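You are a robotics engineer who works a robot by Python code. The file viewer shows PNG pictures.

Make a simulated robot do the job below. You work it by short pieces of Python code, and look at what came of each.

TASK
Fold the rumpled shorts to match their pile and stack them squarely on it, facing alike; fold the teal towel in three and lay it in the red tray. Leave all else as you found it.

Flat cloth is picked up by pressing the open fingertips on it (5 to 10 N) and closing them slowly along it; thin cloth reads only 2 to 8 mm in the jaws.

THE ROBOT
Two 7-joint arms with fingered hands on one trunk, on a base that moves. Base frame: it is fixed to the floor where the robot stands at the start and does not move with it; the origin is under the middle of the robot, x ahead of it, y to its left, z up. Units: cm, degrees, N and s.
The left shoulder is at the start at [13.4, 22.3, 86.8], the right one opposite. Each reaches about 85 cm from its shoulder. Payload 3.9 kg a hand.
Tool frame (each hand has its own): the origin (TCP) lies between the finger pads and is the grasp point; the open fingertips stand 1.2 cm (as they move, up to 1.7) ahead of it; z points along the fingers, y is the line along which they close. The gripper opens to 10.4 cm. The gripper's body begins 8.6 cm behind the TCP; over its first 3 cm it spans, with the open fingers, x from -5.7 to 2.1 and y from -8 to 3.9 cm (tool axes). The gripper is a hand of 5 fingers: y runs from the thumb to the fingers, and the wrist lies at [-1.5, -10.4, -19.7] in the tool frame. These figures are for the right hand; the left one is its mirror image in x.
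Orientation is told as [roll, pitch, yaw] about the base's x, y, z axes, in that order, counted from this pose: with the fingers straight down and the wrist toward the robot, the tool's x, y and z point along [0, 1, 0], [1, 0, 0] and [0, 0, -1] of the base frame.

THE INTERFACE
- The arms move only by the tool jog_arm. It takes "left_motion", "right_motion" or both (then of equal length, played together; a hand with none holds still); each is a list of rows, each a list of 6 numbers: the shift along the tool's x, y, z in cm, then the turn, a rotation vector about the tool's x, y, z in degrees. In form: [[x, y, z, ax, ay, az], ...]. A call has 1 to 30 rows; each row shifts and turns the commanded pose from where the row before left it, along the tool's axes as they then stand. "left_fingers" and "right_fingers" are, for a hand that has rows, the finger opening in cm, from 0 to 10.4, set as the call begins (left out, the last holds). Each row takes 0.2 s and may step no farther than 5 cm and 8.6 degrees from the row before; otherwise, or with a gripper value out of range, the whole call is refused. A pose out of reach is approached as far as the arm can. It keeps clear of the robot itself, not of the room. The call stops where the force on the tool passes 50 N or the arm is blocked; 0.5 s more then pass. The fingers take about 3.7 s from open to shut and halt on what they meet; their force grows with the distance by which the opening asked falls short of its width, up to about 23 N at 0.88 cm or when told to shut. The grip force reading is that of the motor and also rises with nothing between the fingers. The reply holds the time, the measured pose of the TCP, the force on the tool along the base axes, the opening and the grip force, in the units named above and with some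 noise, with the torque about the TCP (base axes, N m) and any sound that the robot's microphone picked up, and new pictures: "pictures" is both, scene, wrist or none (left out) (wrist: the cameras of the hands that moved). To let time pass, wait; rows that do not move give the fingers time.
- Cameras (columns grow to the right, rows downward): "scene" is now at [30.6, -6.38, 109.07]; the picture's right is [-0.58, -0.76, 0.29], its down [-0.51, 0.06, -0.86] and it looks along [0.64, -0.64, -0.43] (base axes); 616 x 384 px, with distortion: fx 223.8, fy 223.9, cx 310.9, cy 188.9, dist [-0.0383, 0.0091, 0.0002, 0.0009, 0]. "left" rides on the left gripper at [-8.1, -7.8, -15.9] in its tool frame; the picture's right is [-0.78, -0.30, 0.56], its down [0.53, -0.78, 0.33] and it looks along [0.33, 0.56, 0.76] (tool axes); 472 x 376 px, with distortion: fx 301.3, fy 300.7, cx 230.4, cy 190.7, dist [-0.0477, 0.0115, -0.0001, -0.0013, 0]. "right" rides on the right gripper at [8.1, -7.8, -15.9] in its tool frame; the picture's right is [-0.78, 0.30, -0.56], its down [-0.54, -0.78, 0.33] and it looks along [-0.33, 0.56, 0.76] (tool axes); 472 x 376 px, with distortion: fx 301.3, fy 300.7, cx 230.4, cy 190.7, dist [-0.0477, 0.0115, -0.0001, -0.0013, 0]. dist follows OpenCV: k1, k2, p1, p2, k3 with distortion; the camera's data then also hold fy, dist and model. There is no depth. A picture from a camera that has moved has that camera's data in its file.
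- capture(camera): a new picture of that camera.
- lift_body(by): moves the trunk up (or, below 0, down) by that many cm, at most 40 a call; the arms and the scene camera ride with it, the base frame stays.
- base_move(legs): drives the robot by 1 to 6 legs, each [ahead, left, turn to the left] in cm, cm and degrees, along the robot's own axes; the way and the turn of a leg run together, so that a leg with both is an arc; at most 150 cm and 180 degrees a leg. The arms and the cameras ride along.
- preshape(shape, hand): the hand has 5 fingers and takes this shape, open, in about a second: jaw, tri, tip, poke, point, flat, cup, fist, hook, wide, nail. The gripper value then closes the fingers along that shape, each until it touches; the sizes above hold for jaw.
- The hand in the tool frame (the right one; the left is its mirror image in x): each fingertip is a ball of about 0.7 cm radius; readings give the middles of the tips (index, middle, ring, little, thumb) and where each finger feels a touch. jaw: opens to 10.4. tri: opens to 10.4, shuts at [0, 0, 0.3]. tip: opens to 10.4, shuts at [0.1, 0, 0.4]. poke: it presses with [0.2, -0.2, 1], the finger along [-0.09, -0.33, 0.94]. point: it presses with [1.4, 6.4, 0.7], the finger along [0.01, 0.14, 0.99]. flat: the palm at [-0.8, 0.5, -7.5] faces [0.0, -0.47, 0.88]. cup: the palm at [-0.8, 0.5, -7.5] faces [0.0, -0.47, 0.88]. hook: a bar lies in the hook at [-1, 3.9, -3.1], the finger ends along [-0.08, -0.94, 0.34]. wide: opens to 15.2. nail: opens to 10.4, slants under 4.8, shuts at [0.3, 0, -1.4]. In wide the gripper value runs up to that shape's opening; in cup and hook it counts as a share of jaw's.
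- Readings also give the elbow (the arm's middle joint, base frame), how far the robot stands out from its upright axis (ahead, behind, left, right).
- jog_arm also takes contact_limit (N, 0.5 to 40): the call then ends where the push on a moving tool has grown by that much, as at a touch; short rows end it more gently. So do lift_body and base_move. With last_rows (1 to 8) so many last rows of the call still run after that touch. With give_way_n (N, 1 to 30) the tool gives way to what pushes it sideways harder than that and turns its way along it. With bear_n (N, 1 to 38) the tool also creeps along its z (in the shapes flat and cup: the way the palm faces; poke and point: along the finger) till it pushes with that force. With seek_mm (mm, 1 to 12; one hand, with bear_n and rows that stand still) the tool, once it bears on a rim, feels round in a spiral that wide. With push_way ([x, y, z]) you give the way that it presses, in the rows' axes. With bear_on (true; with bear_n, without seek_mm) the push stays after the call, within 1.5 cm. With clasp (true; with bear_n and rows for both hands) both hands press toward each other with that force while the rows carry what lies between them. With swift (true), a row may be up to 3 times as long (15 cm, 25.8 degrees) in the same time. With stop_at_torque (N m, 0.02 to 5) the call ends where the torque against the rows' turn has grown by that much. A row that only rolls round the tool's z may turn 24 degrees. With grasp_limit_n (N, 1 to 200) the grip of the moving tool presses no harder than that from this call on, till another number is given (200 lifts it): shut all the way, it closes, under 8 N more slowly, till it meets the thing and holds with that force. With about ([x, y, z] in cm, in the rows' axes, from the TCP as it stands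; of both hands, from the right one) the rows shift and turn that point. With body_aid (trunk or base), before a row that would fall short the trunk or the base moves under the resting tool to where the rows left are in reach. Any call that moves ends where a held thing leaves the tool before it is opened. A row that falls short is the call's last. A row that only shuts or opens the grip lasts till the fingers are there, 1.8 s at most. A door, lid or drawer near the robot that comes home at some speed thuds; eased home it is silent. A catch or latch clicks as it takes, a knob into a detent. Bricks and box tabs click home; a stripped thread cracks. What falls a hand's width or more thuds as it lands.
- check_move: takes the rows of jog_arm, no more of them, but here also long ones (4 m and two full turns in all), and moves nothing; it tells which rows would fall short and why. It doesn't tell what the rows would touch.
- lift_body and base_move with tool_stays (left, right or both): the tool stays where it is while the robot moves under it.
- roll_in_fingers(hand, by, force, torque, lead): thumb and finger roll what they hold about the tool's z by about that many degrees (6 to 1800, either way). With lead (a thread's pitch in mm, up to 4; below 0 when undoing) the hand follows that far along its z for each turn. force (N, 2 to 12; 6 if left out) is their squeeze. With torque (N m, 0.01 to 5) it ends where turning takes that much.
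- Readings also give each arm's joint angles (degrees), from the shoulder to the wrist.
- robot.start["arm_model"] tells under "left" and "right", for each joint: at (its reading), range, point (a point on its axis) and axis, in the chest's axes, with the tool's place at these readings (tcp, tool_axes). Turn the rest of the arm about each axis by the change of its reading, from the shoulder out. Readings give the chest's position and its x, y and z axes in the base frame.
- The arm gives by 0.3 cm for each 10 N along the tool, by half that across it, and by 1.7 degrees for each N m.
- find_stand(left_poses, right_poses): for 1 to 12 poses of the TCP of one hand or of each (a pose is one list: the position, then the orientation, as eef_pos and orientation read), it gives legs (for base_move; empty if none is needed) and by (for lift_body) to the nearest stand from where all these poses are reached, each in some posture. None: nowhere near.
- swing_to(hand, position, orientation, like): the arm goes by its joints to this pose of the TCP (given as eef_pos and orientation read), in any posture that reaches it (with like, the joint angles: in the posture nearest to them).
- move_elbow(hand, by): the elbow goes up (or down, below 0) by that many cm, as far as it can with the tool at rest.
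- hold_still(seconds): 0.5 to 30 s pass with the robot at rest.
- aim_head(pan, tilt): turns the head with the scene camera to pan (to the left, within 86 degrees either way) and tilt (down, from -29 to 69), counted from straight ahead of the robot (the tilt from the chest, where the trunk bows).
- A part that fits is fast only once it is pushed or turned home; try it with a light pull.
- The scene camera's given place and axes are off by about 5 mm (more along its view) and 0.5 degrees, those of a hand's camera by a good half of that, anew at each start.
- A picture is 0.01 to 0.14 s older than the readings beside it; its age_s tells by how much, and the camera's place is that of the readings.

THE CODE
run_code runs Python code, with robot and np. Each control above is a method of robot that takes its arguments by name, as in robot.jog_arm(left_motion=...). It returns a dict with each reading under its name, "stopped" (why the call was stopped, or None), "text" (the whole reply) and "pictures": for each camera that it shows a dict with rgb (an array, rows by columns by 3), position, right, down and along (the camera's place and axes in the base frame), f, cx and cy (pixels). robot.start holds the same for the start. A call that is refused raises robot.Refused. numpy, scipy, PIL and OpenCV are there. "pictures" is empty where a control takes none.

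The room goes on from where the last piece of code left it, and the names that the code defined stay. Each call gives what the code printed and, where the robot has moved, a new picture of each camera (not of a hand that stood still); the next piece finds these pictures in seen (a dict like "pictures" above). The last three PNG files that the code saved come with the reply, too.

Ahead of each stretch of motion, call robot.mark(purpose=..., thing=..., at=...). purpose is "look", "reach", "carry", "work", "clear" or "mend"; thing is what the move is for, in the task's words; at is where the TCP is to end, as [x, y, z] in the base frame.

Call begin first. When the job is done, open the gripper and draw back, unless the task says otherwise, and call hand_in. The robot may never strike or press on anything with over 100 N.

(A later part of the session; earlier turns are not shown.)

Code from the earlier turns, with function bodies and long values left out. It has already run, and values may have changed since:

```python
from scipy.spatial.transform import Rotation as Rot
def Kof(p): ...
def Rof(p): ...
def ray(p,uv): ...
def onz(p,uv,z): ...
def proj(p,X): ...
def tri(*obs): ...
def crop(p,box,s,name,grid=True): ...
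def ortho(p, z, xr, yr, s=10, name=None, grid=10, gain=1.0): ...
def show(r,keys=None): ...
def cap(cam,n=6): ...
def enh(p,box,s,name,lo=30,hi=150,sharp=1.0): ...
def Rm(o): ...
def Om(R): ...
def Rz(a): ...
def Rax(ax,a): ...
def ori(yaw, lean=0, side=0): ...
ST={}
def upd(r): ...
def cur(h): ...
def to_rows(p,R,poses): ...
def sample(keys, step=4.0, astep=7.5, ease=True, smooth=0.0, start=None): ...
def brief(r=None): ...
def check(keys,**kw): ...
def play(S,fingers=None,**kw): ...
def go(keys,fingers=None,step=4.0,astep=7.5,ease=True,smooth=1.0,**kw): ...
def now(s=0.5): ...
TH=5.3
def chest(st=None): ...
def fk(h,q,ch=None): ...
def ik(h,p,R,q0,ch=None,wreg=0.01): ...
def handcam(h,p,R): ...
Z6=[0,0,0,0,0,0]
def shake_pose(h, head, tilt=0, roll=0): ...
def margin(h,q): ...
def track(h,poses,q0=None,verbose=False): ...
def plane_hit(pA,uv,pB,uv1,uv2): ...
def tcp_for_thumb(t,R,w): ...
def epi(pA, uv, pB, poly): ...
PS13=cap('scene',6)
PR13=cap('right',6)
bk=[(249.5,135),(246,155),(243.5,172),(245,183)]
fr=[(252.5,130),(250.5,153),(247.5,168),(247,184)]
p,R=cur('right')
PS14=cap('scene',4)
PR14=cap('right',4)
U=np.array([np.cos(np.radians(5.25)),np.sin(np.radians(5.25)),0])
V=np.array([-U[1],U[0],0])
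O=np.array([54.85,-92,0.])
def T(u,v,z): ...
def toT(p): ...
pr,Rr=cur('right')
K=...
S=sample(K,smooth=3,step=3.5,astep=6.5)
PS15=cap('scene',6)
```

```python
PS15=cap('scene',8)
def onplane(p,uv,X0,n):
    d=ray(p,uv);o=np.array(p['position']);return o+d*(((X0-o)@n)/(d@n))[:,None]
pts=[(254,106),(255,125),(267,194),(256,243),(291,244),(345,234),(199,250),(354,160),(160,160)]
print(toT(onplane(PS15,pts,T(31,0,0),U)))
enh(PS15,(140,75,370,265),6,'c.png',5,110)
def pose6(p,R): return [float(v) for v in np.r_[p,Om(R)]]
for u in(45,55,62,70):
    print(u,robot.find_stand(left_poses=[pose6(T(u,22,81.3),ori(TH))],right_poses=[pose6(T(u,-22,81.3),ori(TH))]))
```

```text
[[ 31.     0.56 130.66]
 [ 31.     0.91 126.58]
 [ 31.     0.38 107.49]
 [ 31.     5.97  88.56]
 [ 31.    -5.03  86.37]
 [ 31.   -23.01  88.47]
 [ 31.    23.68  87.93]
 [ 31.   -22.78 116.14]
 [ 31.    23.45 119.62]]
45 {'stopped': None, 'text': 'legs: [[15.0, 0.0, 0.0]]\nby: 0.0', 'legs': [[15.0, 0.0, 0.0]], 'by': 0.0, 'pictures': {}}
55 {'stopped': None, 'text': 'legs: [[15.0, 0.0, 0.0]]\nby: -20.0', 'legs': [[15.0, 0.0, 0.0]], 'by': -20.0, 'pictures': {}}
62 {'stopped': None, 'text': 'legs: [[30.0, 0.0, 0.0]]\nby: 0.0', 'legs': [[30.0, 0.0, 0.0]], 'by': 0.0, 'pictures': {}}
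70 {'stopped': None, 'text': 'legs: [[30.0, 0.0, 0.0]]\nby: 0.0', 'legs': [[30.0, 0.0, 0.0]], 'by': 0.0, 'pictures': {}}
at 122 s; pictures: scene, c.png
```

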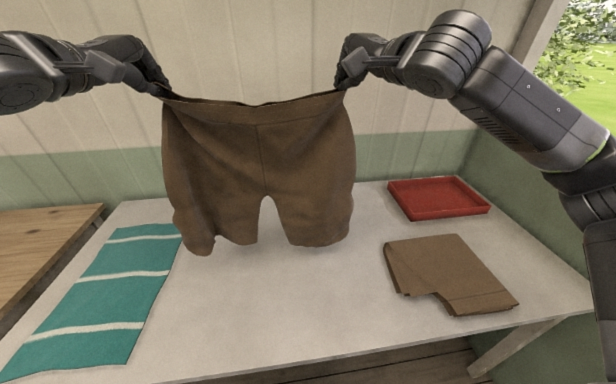

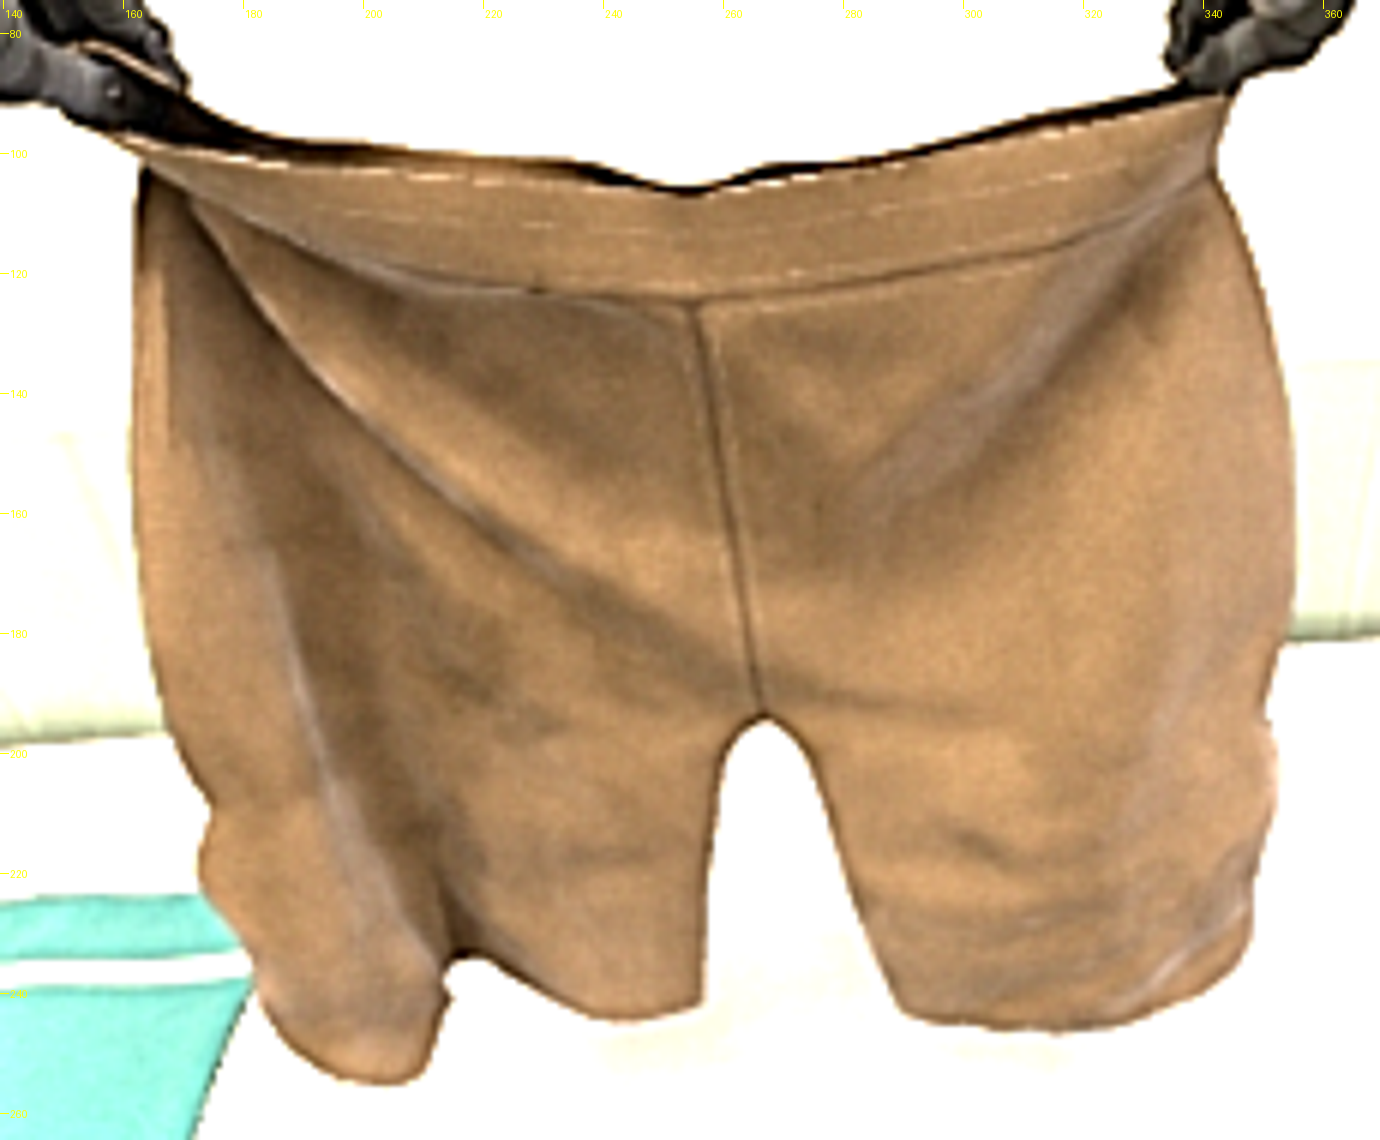

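```python
def basepose(): x,y,h=ST['robot x, y, heading']; return np.array([x,y,0.]),h
def drive_to(u,v,hd,**kw):
    p,h=basepose(); d=T(u,v,0)-p; dh=hd-h
    loc=Rz(-(h+dh/2))@d
    if abs(dh)>1e-3: loc=loc*(np.radians(dh)/2)/np.sin(np.radians(dh)/2)
    r=upd(robot.base_move(legs=[[float(loc[0]),float(loc[1]),float(dh)]],**kw))
    print('base',toT(basepose()[0])[:2],basepose()[1],r['stopped']); return r
print(toT(basepose()[0]))
robot.mark(purpose="work",thing="rumpled shorts (lay them flat)",at=T(5,-17.7,83).round(1).tolist())
r=drive_to(-20,0,5.3)
W=17.7
def both(u,z,yaw,lean,w=W,v0=0): return (T(u,v0+w,z),ori(TH-yaw,lean)),(T(u,v0-w,z),ori(TH+yaw,lean))
def keys(l): return {'left':[a for a,b in l],'right':[b for a,b in l]}
LAY=[both(61,133,12,52),both(55,126,12,52),both(36,108.5,18,45),both(20,92,28,38),both(5.5,84.5,35,35)]
K=keys(LAY); check(K); S=sample(K,smooth=2)
for h in S:
    q,w,m=track(h,S[h]); print(h,q.round(0),round(w,1),round(m),fk(h,q)[2][3].round(0),fk(h,q)[2][5].round(0))
```

```text
[-27.13  -3.13   0.  ]
base [-19.55  -0.58] 5.0 None
27 rows: every row is in reach
left fingertips at the last pose, as now bent (base frame): [[59.2, -74.8, 84.4], [59.5, -73.0, 84.1], [60.1, -71.7, 84.4], [60.4, -70.0, 85.6], [58.5, -73.9, 84.0]]
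right fingertips at the last pose, as now bent (base frame): [[61.9, -108.4, 84.2], [63.1, -110.0, 84.1], [63.8, -111.4, 84.4], [64.5, -112.8, 85.5], [61.9, -109.3, 83.9]]
left [ -2.  77. -68. 133. -80. -37. 119.] 0.0 10 [ 32. -40. 112.] [ 42. -63.  95.]
right [-18.  74. -49. 132. -81. -31. 117.] 0.0 11 [  39. -147.  111.] [  48. -123.   95.]
at 124 s; pictures: scene, right, left
```

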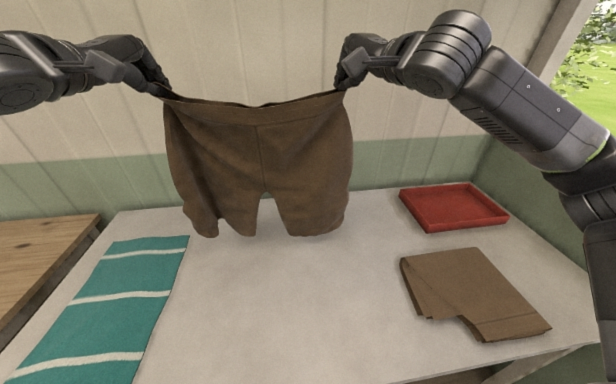

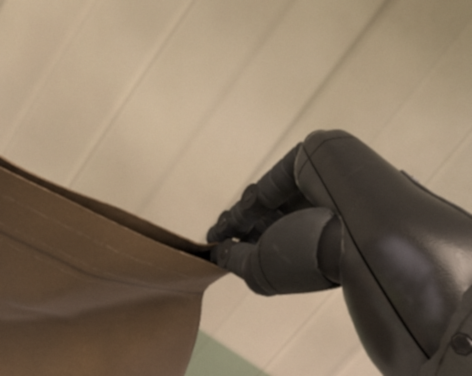

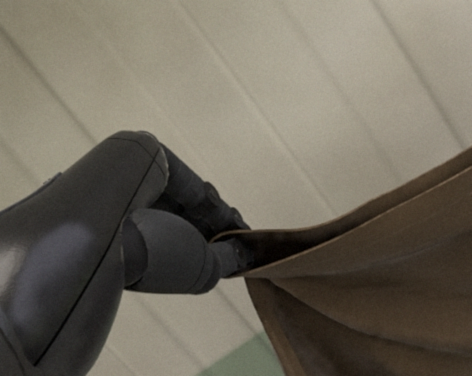

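```python
W=17.9
def both(u,z,yaw,lean,w=W,v0=0): return (T(u,v0+w,z),ori(TH-yaw,lean)),(T(u,v0-w,z),ori(TH+yaw,lean))
LAY=[both(61,133,12,52),both(55,126,12,52),both(36,108.5,18,45),both(21,93,28,38),both(10,86,33,35)]
S=sample(keys(LAY),smooth=1.0,step=3.6); print(len(S['left']))
r=play(S)
r=upd(robot.aim_head(pan=0,tilt=56)); brief()
PS16=cap('scene',6)
def orthoT(p,z,ur,vr,s=12,name=None,grid=5,lo=10,hi=170,sharp=0.8):
    q=enh(p,None,1,None,lo,hi,sharp); M=np.array([U,V,[0,0,1]])
    q['position']=M@(np.array(p['position'])-O)
    for k in('right','down','along'): q[k]=M@np.array(p[k])
    return ortho(q,z,ur,vr,s=s,name=name,grid=grid)
orthoT(PS16,80.5,(-5,75),(-45,45),name='a.png')
```

```text
28
t 135.6 stopped None
  left [62.86, -73.38, 86.23] [-0.3, -35.1, -27.4] F [0.7, -3.1, -0.2] w 0.0 g 23.0 J [16.9, 77.2, -78.8, 132.7, -68.6, -36.4, 116.0] elb [34.5, -40.1, 112.8]
  right [66.19, -108.87, 86.12] [0.1, -35.5, 38.5] F [0.0, 3.2, 0.2] w 0.0 g 23.2 J [-7.7, 73.0, -50.7, 132.2, -66.7, -28.5, 109.8] elb [40.7, -146.9, 110.3]
at 136 s; pictures: scene, right, left, a.png
```

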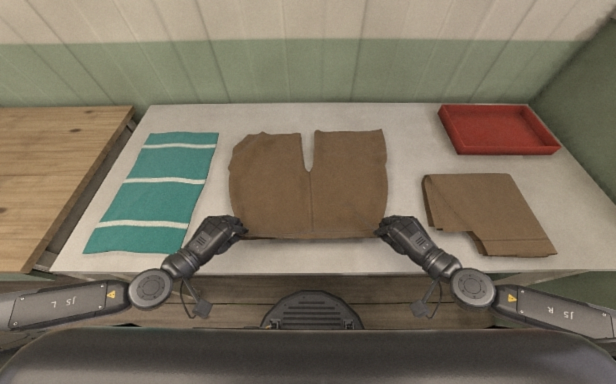

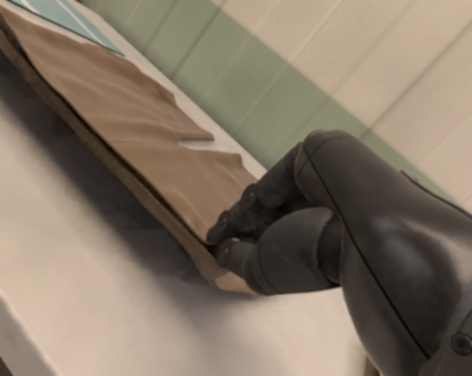

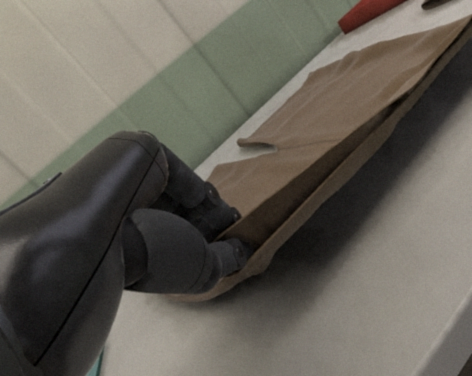

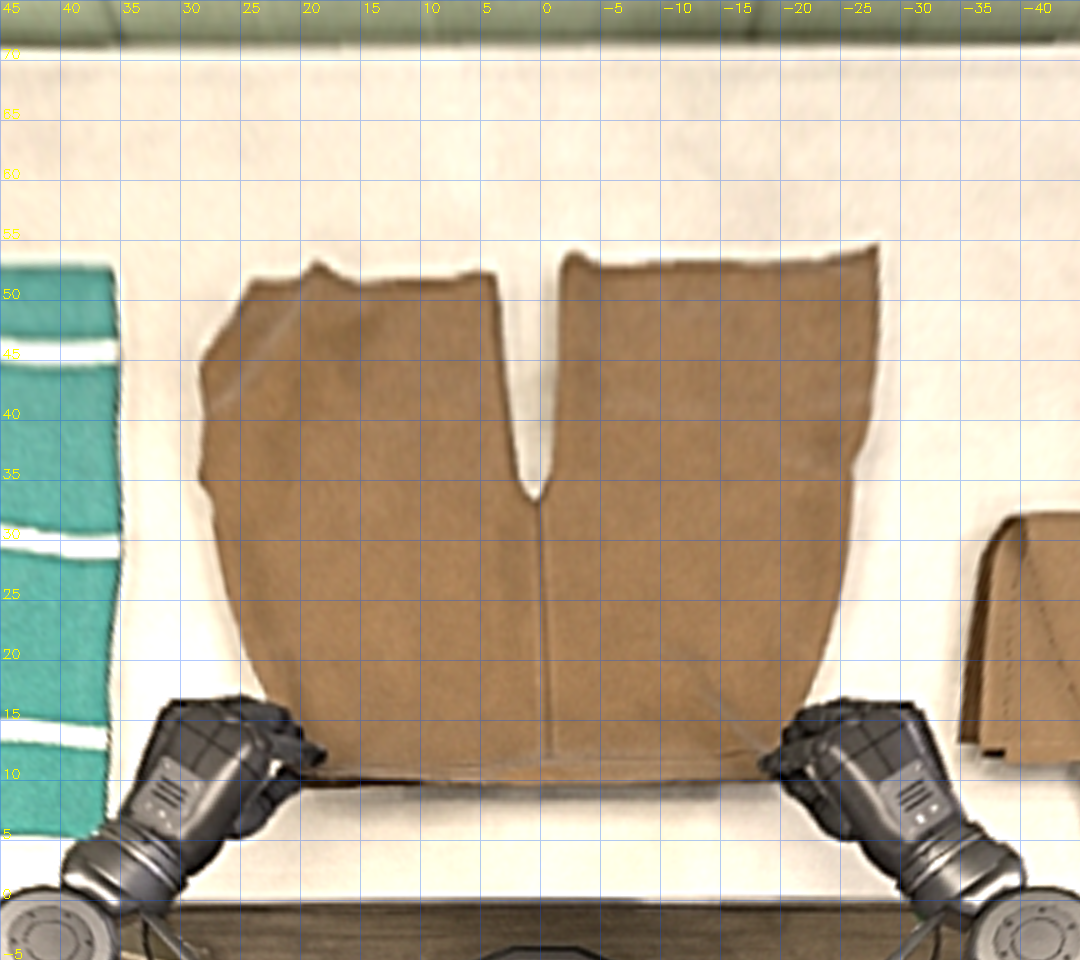

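```python
PS16=cap('scene',24);PR16=cap('right',12)
enh(PS16,(220,120,320,185),13,'a.png',20,150,1.5)
enh(PR16,(40,10,260,200),6,'b.png',20,170,1.0)
```

```text
at 136 s; pictures: a.png, b.png
```

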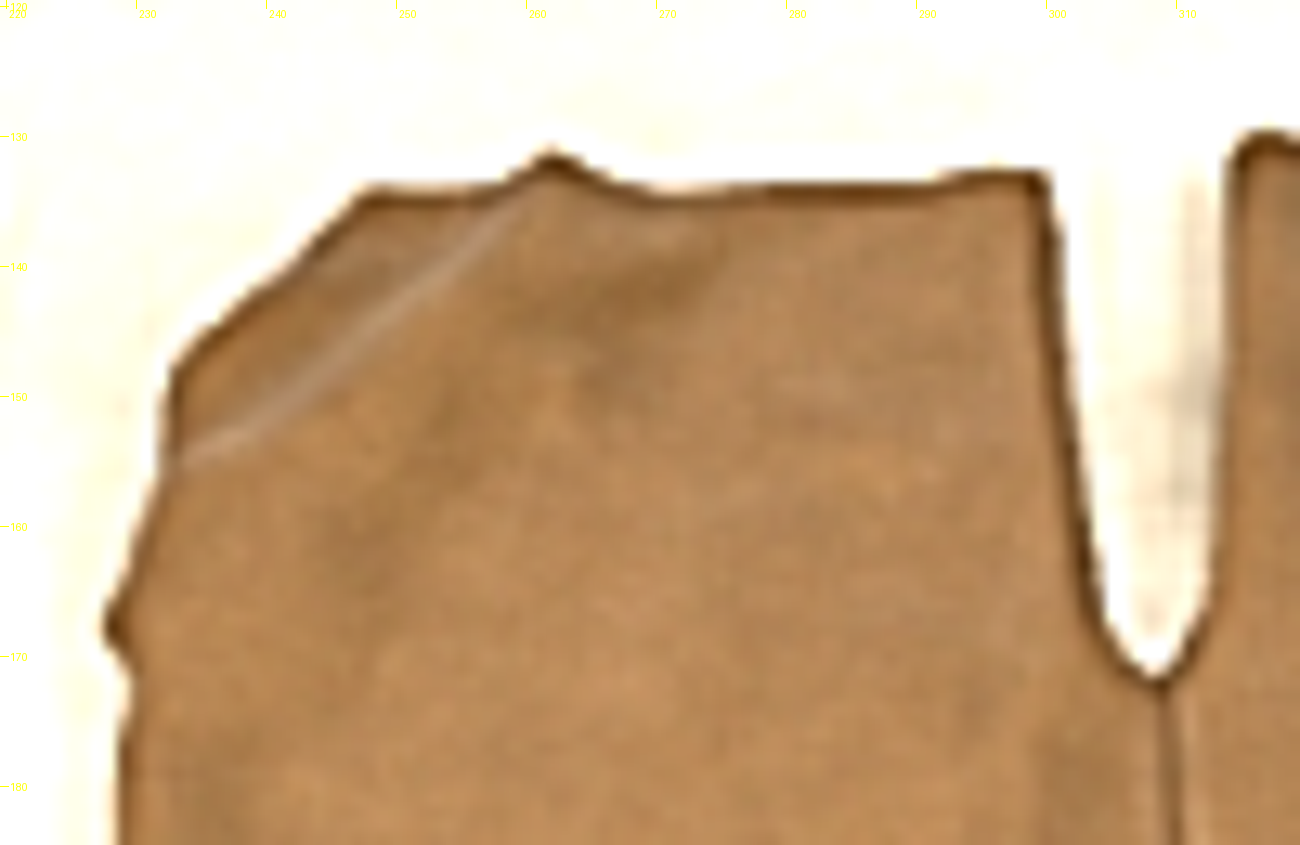

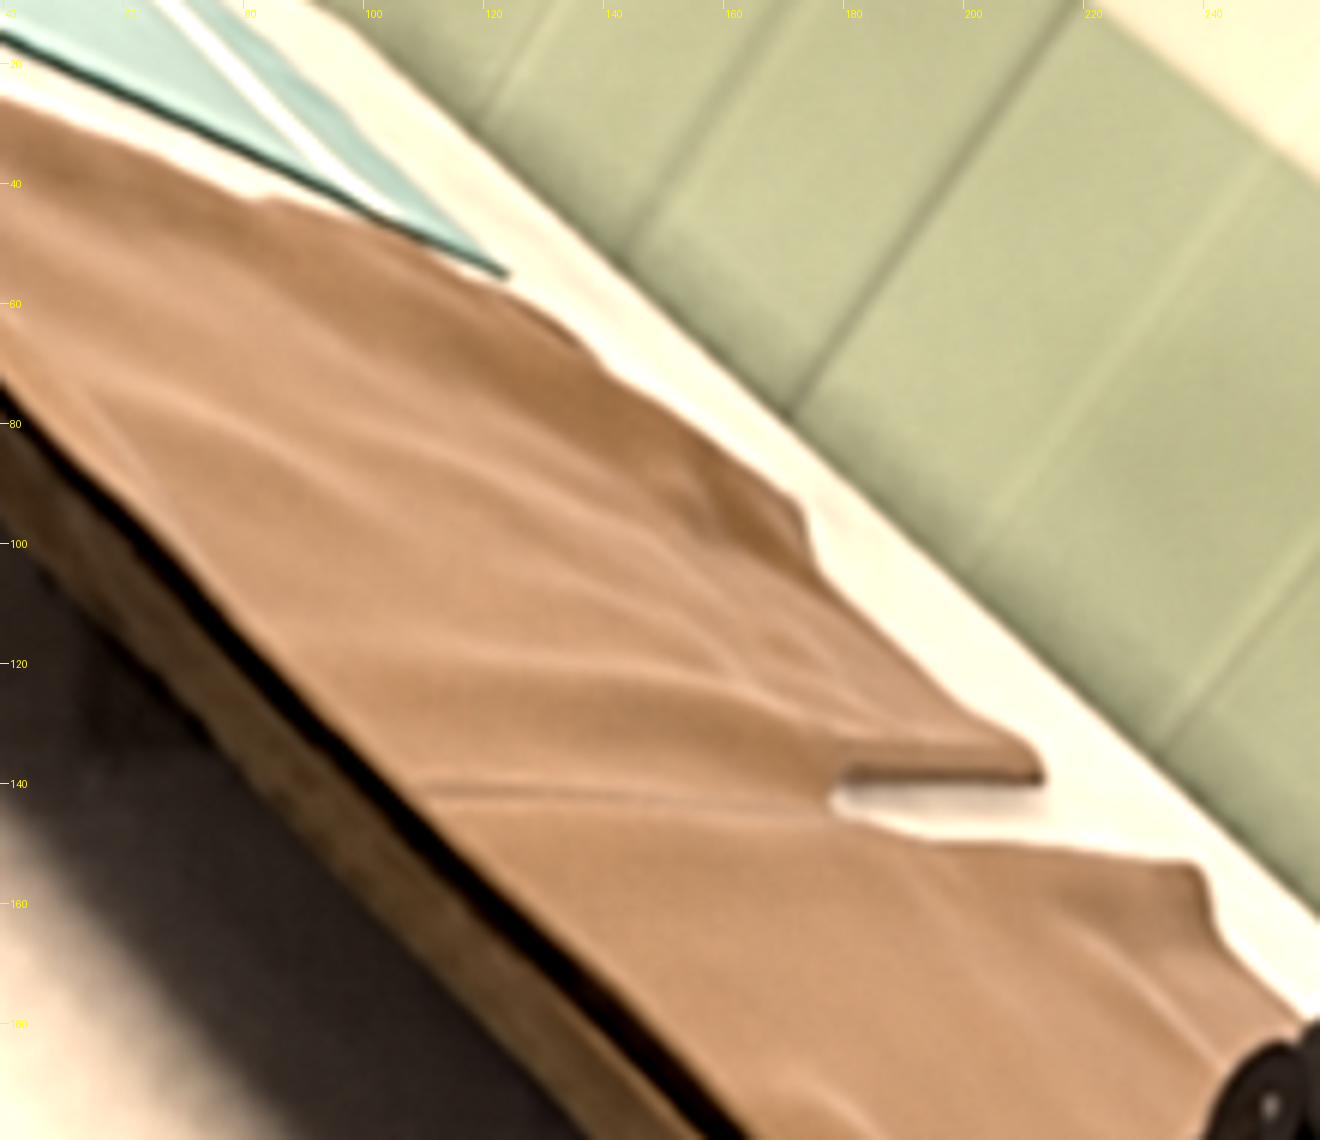

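```python
r=go(keys([both(5.5,83.6,35,35,w=17.7)]),step=1.5)
brief()
r=go(keys([both(5.3,81.0,35,35,w=17.7)]),step=0.4,ease=False,contact_limit=3.5)
brief()
PS17=cap('scene',10)
orthoT(PS17,80.5,(-5,75),(-45,45),name='a.png')
```

```text
t 137.0 stopped None
  left [58.8, -73.83, 83.57] [0.3, -34.7, -29.8] F [0.7, -2.4, -0.2] w 0.0 g 22.6 J [11.2, 76.7, -81.9, 130.6, -80.3, -39.4, 120.8] elb [33.6, -40.2, 112.2]
  right [62.01, -109.14, 83.61] [0.1, -34.7, 39.8] F [0.1, 2.5, 0.2] w 0.0 g 22.9 J [-12.3, 73.3, -55.2, 130.9, -79.7, -32.1, 117.0] elb [39.7, -147.1, 110.5]
STOP stopped in row 7 (right hand): the force on the tool changed by as much as was asked; the commanded pose now lies on the row's line, as far along as the tool got
t 139.1 stopped stopped in row 7 (right hand): the force on the tool changed by as much as was asked; the commanded pose now lies on the row's line, as far along as the tool got
  left [58.55, -73.86, 81.63] [0.1, -35.2, -30.0] F [0.0, -2.0, 0.6] w 0.0 g 23.1 J [10.1, 74.3, -82.2, 126.6, -84.8, -39.9, 124.3] elb [33.6, -40.7, 110.8]
  right [61.9, -109.18, 81.65] [-0.1, -34.9, 40.4] F [-0.7, 2.2, 1.5] w 0.0 g 23.1 J [-12.5, 70.8, -55.7, 127.0, -84.9, -31.2, 120.7] elb [39.3, -146.6, 109.1]
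at 139 s; pictures: scene, right, left, a.png
```

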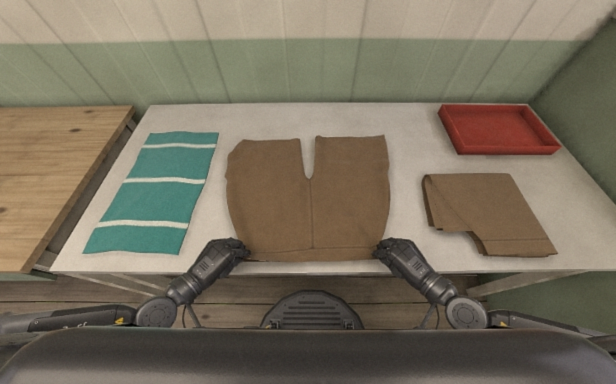

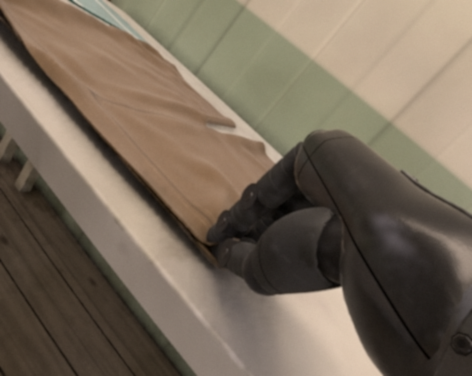

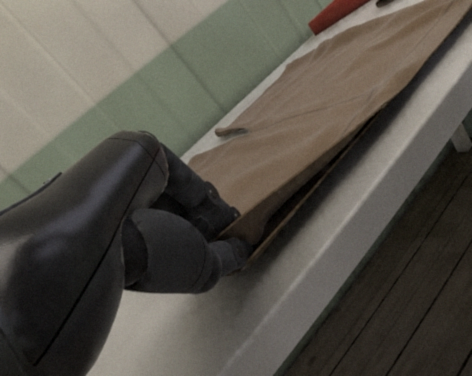

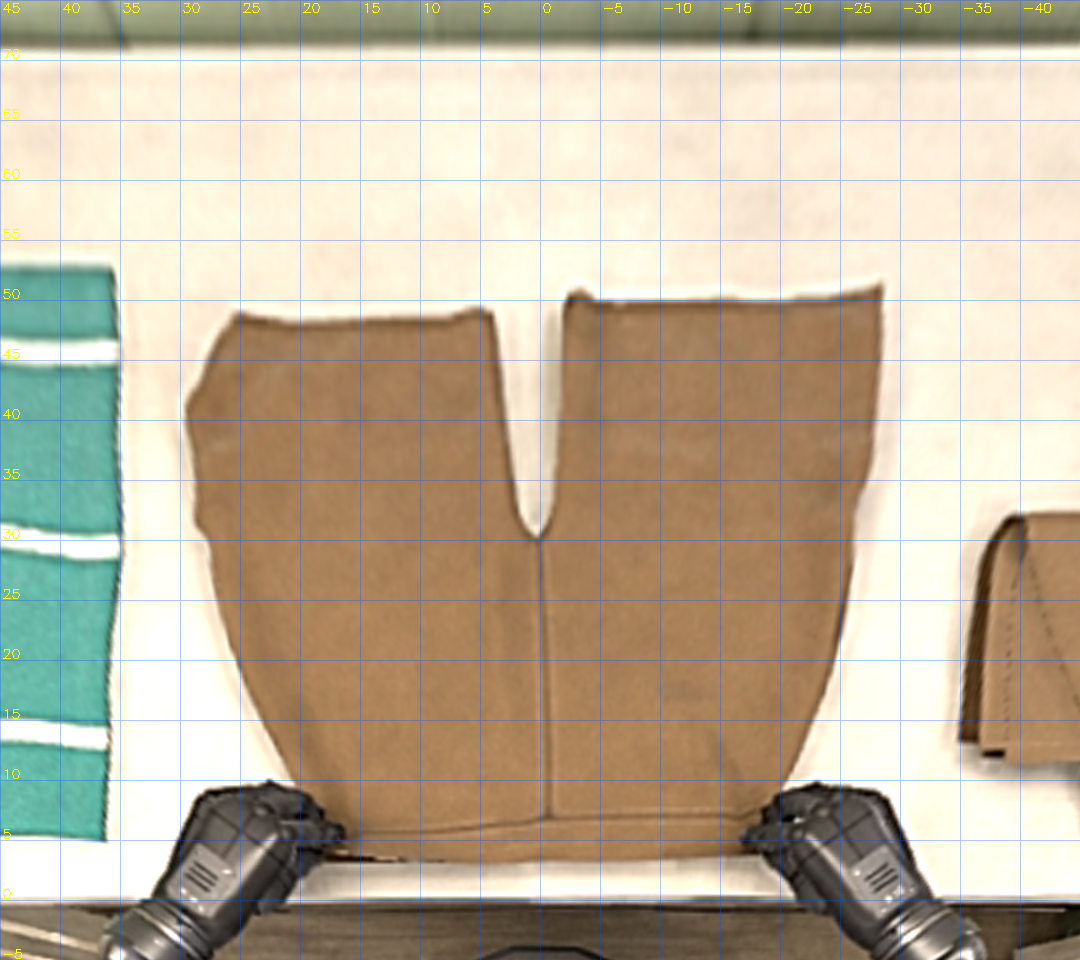

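```python
r=go(keys([both(4.6,82.6,37,35,w=17.6),both(2.0,82.6,40,33,w=17.6,v0=-0.3)]),step=1.2,smooth=0)
brief()
PS18=cap('scene',16)
orthoT(PS18,80.5,(-5,60),(-40,40),s=15,name='a.png')
```

```text
t 140.6 stopped None
  left [55.32, -74.57, 82.58] [0.1, -32.9, -34.7] F [0.7, -2.2, -0.5] w 0.0 g 23.1 J [8.5, 78.1, -83.7, 130.7, -87.2, -37.3, 123.3] elb [33.0, -40.1, 112.8]
  right [58.51, -109.69, 82.52] [-0.2, -33.1, 45.6] F [0.1, 2.4, 0.4] w 0.0 g 23.0 J [-15.0, 76.4, -57.3, 130.2, -90.9, -30.7, 124.7] elb [39.7, -147.6, 112.1]
at 141 s; pictures: scene, right, left, a.png
```

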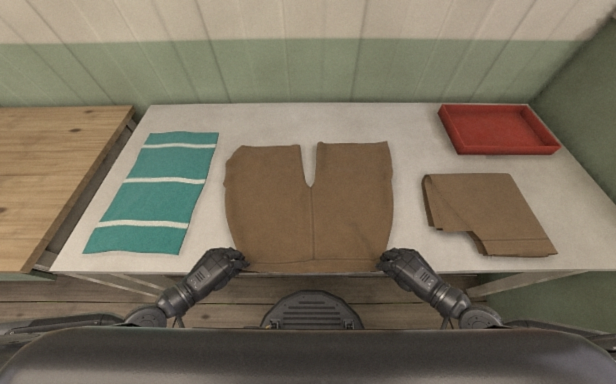

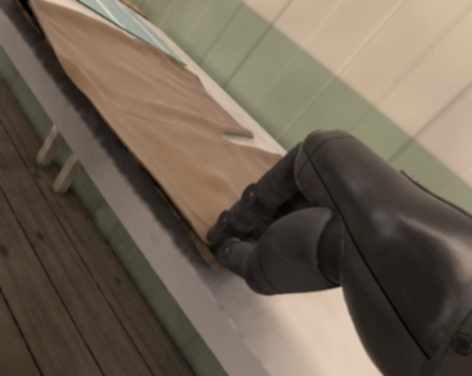

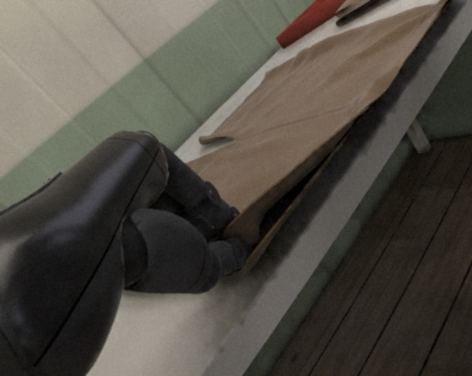

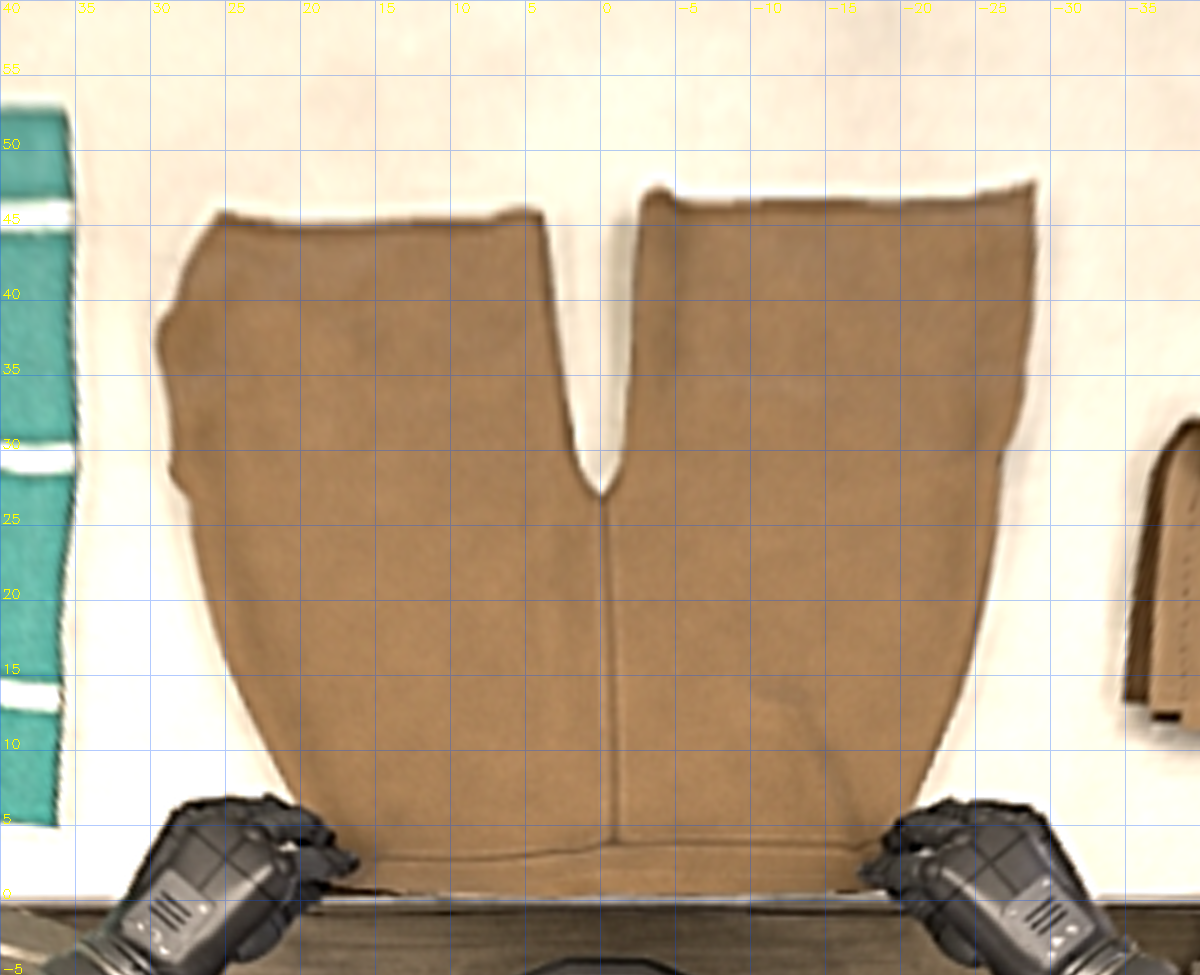

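```python
robot.mark(purpose="clear",thing="rumpled shorts",at=T(-2,-18.5,87).round(1).tolist())
r=upd(robot.jog_arm(left_motion=[Z6]*4,right_motion=[Z6]*4,left_fingers=2.4,right_fingers=2.4))
(pl,Rl),(pr,Rr)=cur('left'),cur('right')
K={'left':[(T(-1.5,18,85),Rl),(T(-1,21,90),None),(T(12,27,97),ori(TH-45,20)),(T(39,32,92),ori(TH-55,5))],
   'right':[(T(-1.5,-18.5,85),Rr),(T(-1,-21,89),None),(T(2,-23,93),ori(TH+60,20)),(T(4,-23,93),ori(TH+70,10))]}
check(K); S=sample(K,step=[1.5,2.5,4,4],smooth=1)
for h in S:
    q,w,m=track(h,S[h]); print(h,q.round(0),round(w,1),round(m),fk(h,q)[2][3].round(0),fk(h,q)[2][5].round(0))
print(proj(handcam('left',*K['left'][-1]),[T(45,25,80.5),T(38,29,80.5),T(45,15,80.5)]))
```

```text
15 rows: left hand would fall short: row 7, 8, 9, 10, 11, 12, 13, 14, 15 (row 7: joint 7 at its end (1 is at the shoulder); short by 0.7 cm and 1.0 degrees; another posture of the arm reaches the last pose; with body_aid the robot looks for a place from which the rows are in reach)
left fingertips at the last pose, as now bent (base frame): [[91.9, -58.4, 91.7], [93.2, -57.3, 91.7], [94.4, -56.2, 92.1], [95.6, -55.4, 93.4], [89.8, -55.1, 91.5]]
right fingertips at the last pose, as now bent (base frame): [[61.1, -112.6, 92.7], [62.8, -113.0, 92.7], [64.3, -113.4, 93.1], [65.9, -113.8, 94.4], [60.7, -116.5, 92.2]]
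left [-66. 147.  12.  68.  29.  37.  75.] 1.7 0 [ 59. -52. 130.] [ 82. -47. 112.]
right [ -39.  145.  -22.  138. -103.  -35.  172.] 0.0 0 [  58. -134.  140.] [  59. -128.  111.]
[[265.88 207.05]
 [321.28 249.39]
 [282.94 130.07]]
at 143 s; pictures: scene, right, left
```

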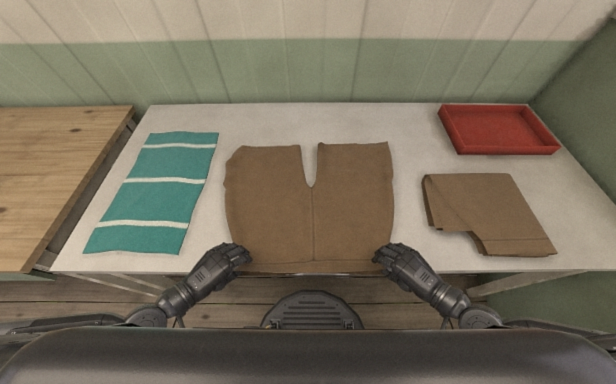

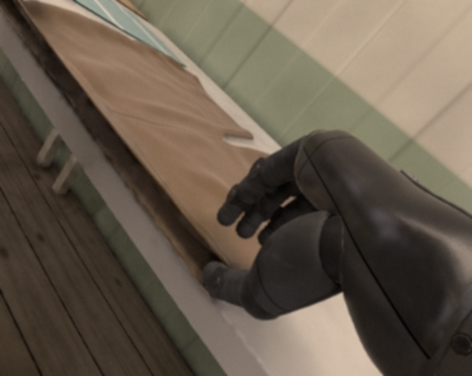

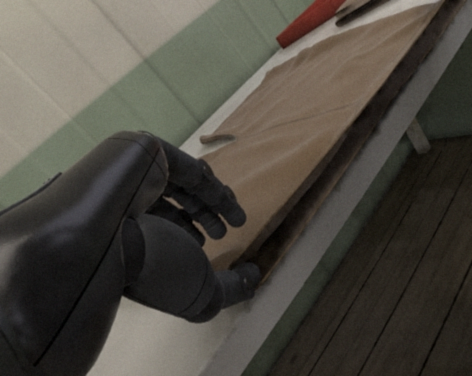

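```python
def report(K,**kw):
    S=sample(K,**kw)
    for h in S:
        q,w,m=track(h,S[h]); print(h,q.round(0),'err',round(w,1),'margin',round(m),'elb',toT(fk(h,q)[2][3]).round(0),'wr',toT(fk(h,q)[2][5]).round(0))
    n=len(next(iter(S.values())))
    idx=np.unique(np.linspace(0,n-1,min(n,30)).round().astype(int))
    t=robot.check_move(**{h+'_motion':to_rows(*cur(h),[S[h][i] for i in idx]) for h in S})['text']
    print(n,'rows:',' | '.join(l for l in t.split('\n') if 'fingertips' not in l)); return S
K={'left':[(T(-1.2,18,85),Rl),(T(0,20,89),ori(TH-38,38)),(T(20,25,96),ori(TH-25,35)),(T(39,32,92),ori(TH-55,5))],
   'right':[(T(-1.2,-18.5,85),Rr),(T(0,-20.5,89),ori(TH+38,38)),(T(8,-22,93),ori(TH+35,38)),(T(16,-22,96),ori(TH+30,35))]}
S=report(K,step=[1.5,2.5,4,4],smooth=1)
# natural postures for the near pinch from the stand of the fold
def stand_chest(u,v,hd,dz=0):
    b,h=basepose(); cp,cR=chest(); M=Rz(hd-h); return T(u,v,0)+M@(cp-b)+[0,0,dz],M@cR
for (ub,vb) in((-21,-15),(-24,-15),(-21,10)):
  ch=stand_chest(ub,vb,TH)
  for yaw,lean in((90,0),(70,0),(90,-25)):
    p=T(2.5,-18 if vb<0 else 16,81.2)
    for q0 in([50,50,-70,120,50,-40,10],[10,70,-60,130,-60,-30,120]):
        q,e=ik('right',p,ori(TH+yaw,lean),q0,ch); print(ub,vb,yaw,lean,q.round(0),round(e,1),toT(fk('right',q,ch)[2][3]).round(0))
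```

```text
left [ 71.  48. -74.  58. 113. -58. -58.] err 0.1 margin 4 elb [  3.  45. 114.] wr [ 33.  43. 111.]
right [ 10.  87. -48. 138. -38. -24. 105.] err 0.0 margin 4 elb [-17. -55. 119.] wr [ -0. -33. 106.]
18 rows: every row is in reach
-21 -15 90 0 [ 34.  42. -71. 125.  56. -58. -19.] 0.0 [ -6. -57. 100.]
-21 -15 90 0 [  11.   29.  -43.  125. -129.   78.  146.] 0.0 [-14. -52.  93.]
-21 -15 70 0 [ 27.  42. -69. 130.  35. -60.   7.] 0.0 [ -8. -57.  99.]
-21 -15 70 0 [ 27.  42. -69. 130.  35. -60.   7.] 0.0 [ -8. -57.  99.]
-21 -15 90 -25 [ 60.  26. -96. 120.  55. -76.   6.] 0.0 [  6. -49. 106.]
-21 -15 90 -25 [ 60.  26. -96. 120.  55. -76.   6.] 0.0 [  6. -49. 106.]
-24 -15 90 0 [ 37.  41. -71. 120.  61. -58. -22.] 0.0 [ -7. -57. 101.]
-24 -15 90 0 [ 37.  41. -71. 120.  61. -58. -22.] 0.0 [ -7. -57. 101.]
-24 -15 70 0 [ 31.  41. -69. 126.  41. -59.   4.] 0.0 [-10. -57.  99.]
-24 -15 70 0 [ 31.  41. -69. 126.  41. -59.   4.] 0.0 [-10. -57.  99.]
-24 -15 90 -25 [ 61.  26. -94. 115.  59. -74.   1.] 0.0 [  3. -49. 106.]
-24 -15 90 -25 [ 61.  26. -94. 115.  59. -74.   1.] 0.0 [  3. -49. 106.]
-21 10 90 0 [ 40.  26. -78. 117.  48. -61.  -8.] 0.0 [ -1. -24.  98.]
-21 10 90 0 [ 40.  26. -78. 117.  48. -61.  -8.] 0.0 [ -1. -24.  98.]
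-21 10 70 0 [ 34.  25. -78. 122.  29. -66.  17.] 0.0 [ -3. -24.  96.]
-21 10 70 0 [ 34.  25. -78. 122.  29. -66.  17.] 0.0 [ -3. -24.  96.]
-21 10 90 -25 [ 62.   9. -97. 108.  57. -76.  12.] 0.0 [  8. -15. 106.]
-21 10 90 -25 [ 62.   9. -97. 108.  57. -76.  12.] 0.0 [  8. -15. 106.]
at 143 s; pictures: scene
```

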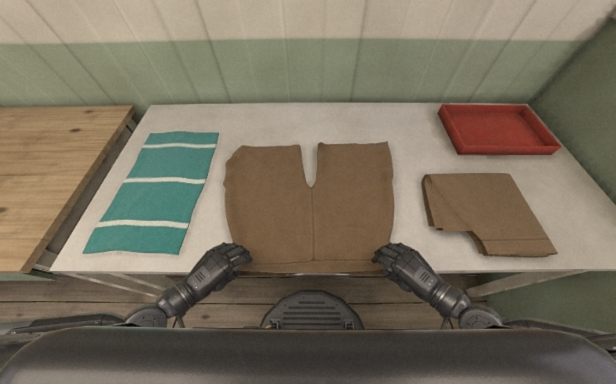

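```python
robot.mark(purpose="reach",thing="rumpled shorts (tucked hem corner)",at=T(39,32,92).round(1).tolist())
r=play(S,fingers={'left':4.0,'right':2.4}) if False else None
S1={h:S[h][:6] for h in S};S2={h:S[h][6:] for h in S}
r=play(S); brief()
PS19=cap('scene',10);PL19=cap('left',12)
orthoT(PS19,80.4,(-5,60),(-40,40),s=15,name='a.png')
enh(PL19,(200,40,472,340),4,'b.png',10,125,1.0)
```

```text
STOP stopped in row 12 (right hand): the force on the tool passed its limit at 51 N (the readings are from after the stop); the commanded pose is now the measured one
t 145.4 stopped stopped in row 12 (right hand): the force on the tool passed its limit at 51 N (the readings are from after the stop); the commanded pose is now the measured one
  left [66.13, -70.27, 94.01] [-6.0, -36.1, -18.8] F [-1.9, -34.4, -1.3] w 3.07 g 0.0 J [18.7, 87.5, -67.0, 139.9, -54.1, -32.7, 119.4] elb [33.3, -39.0, 118.5]
  right [62.37, -110.58, 92.56] [3.1, -39.9, 38.9] F [1.5, 34.8, 1.0] w 2.58 g 0.1 J [-13.4, 89.7, -52.1, 141.8, -84.9, -38.9, 131.6] elb [42.1, -148.7, 119.4]
at 146 s; hardest force stop 51 N; pictures: scene, right, left, a.png, b.png
```

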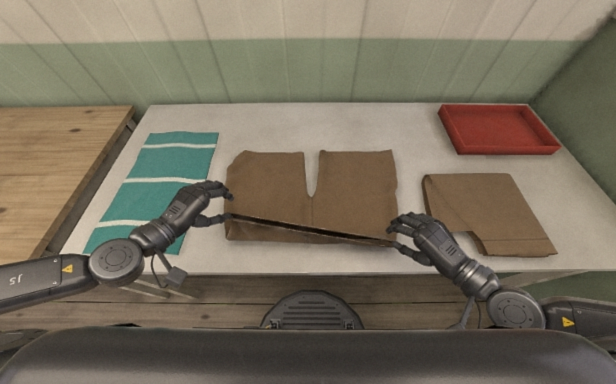

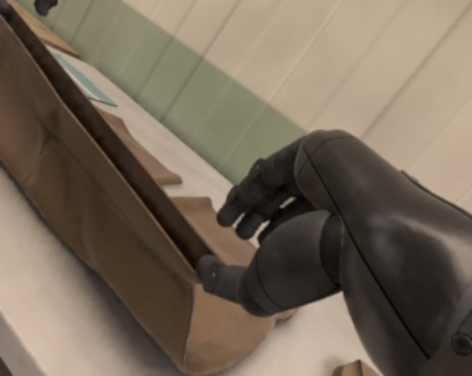

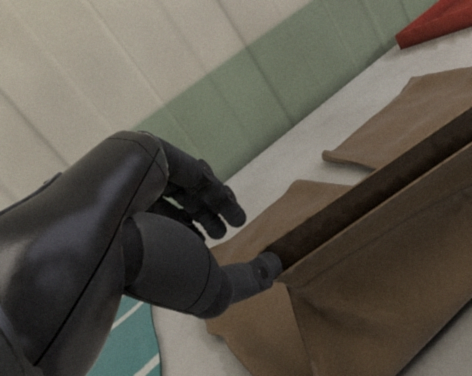

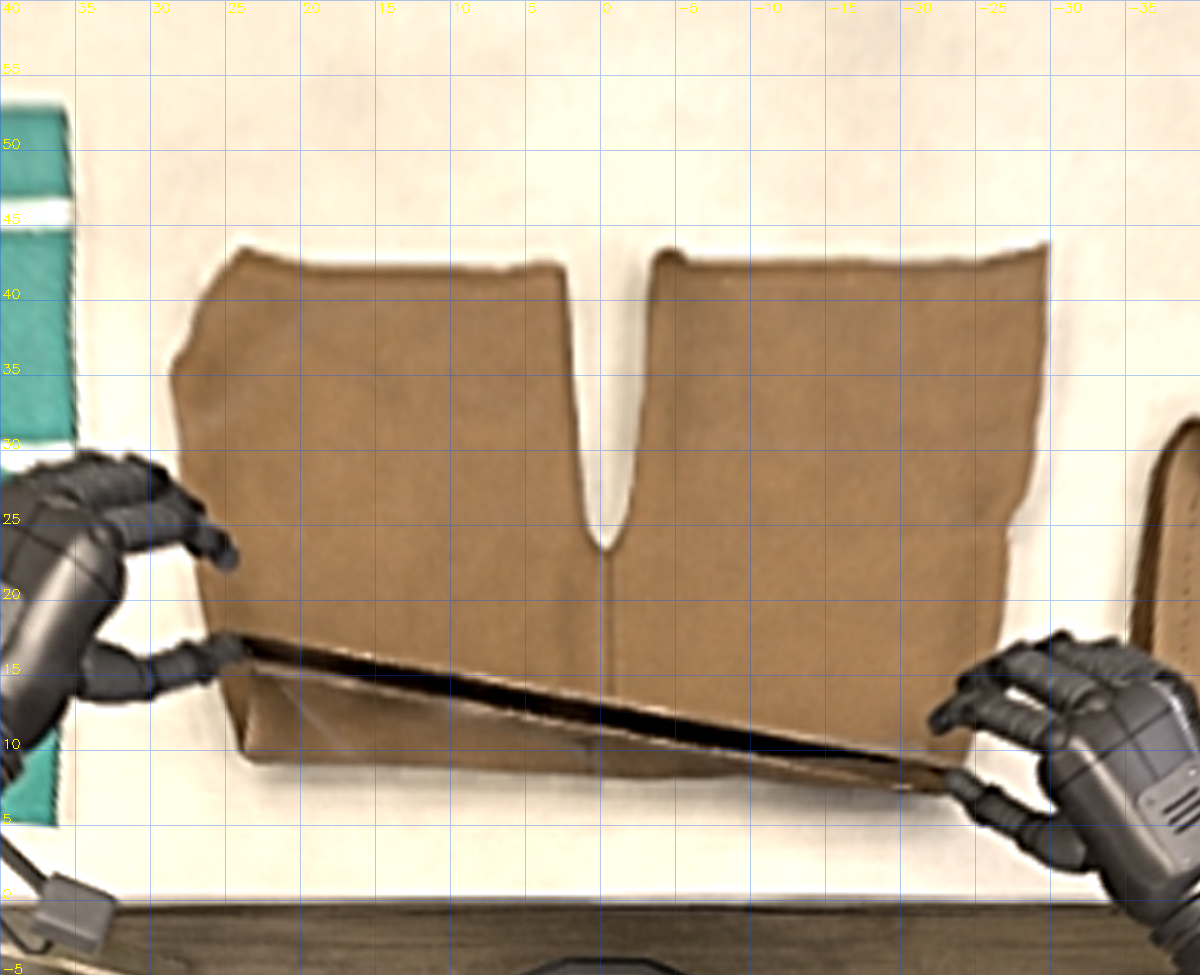

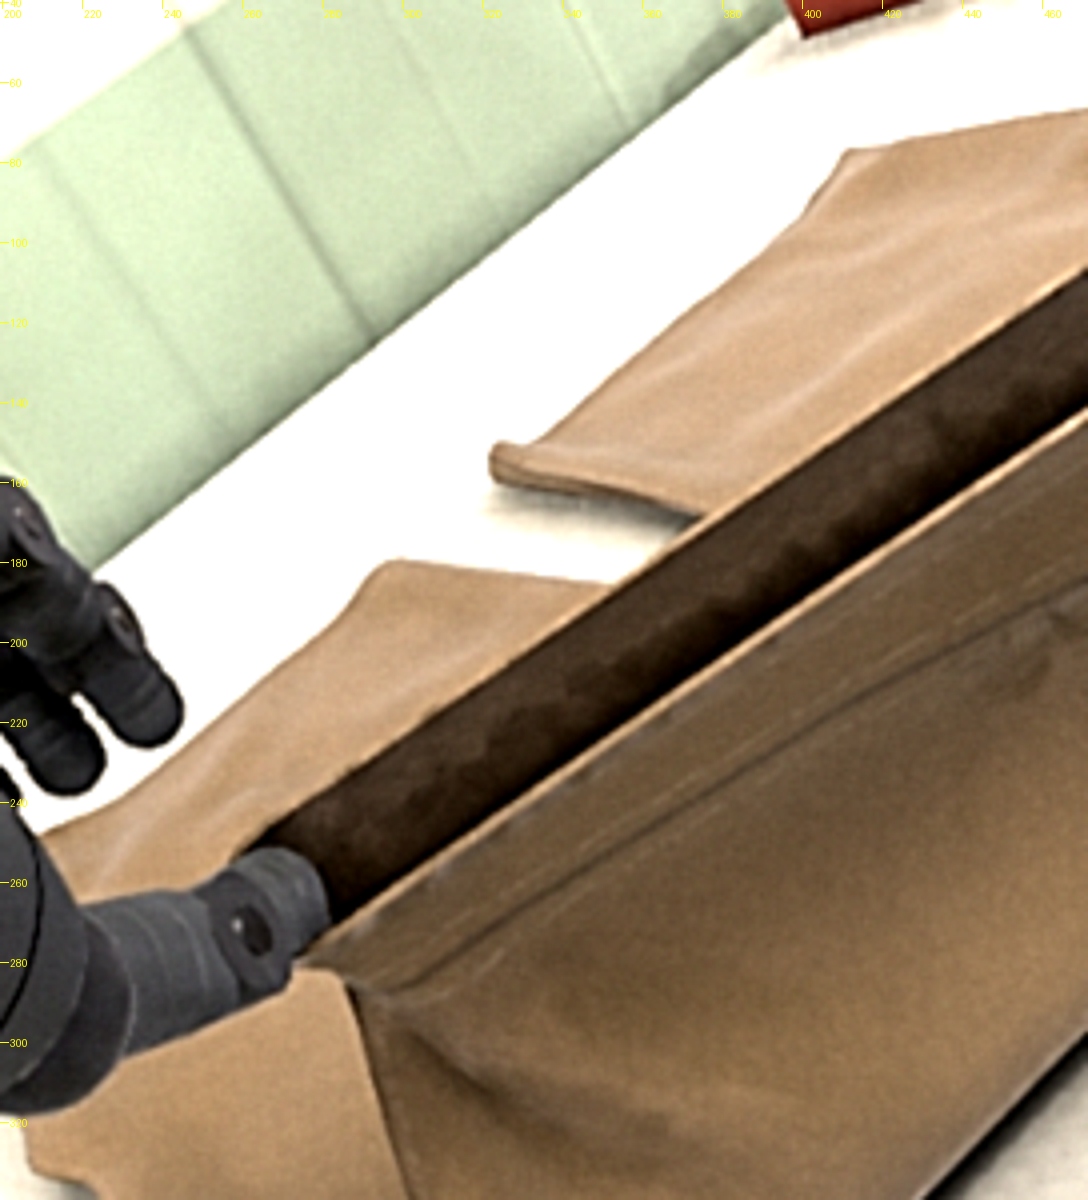

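```python
(pl,Rl),(pr,Rr)=cur('left'),cur('right')
def tips(h): p,R=cur(h); return p+np.array(ST[h+'_fingertips'])@R.T
print(toT(tips('left')[4]),toT(tips('right')[4]),np.linalg.norm(tips('left')[4]-tips('right')[4]))
d=(pl-pr)/np.linalg.norm(pl-pr)
robot.mark(purpose="mend",thing="rumpled shorts (waistband caught on the thumbs)",at=(pr+1.0*d).round(1).tolist())
S=sample({'left':[(pl-1.0*d,Rl)],'right':[(pr+1.0*d,Rr)]},step=0.35,ease=False)
r=play(S); brief()
print(toT(tips('left')[4]),toT(tips('right')[4]),np.linalg.norm(tips('left')[4]-tips('right')[4]))
```

```text
[10.39 19.88 92.21] [  4.68 -19.6   91.36] 39.897697455723645
t 147.3 stopped None
  left [66.31, -71.03, 93.93] [-5.4, -36.0, -20.0] F [-2.0, -27.2, -1.4] w 2.51 g 0.2 J [19.0, 86.1, -66.7, 140.2, -51.7, -32.4, 115.8] elb [33.5, -39.1, 117.8]
  right [62.63, -109.78, 92.48] [3.0, -39.8, 39.1] F [1.6, 26.7, 1.1] w 2.51 g 0.0 J [-12.7, 87.7, -51.6, 142.1, -82.2, -37.3, 128.2] elb [41.8, -148.6, 118.3]
[11.58 19.79 92.53] [  5.11 -19.18  91.  ] 39.538678847365475
at 148 s; pictures: scene, right, left
```

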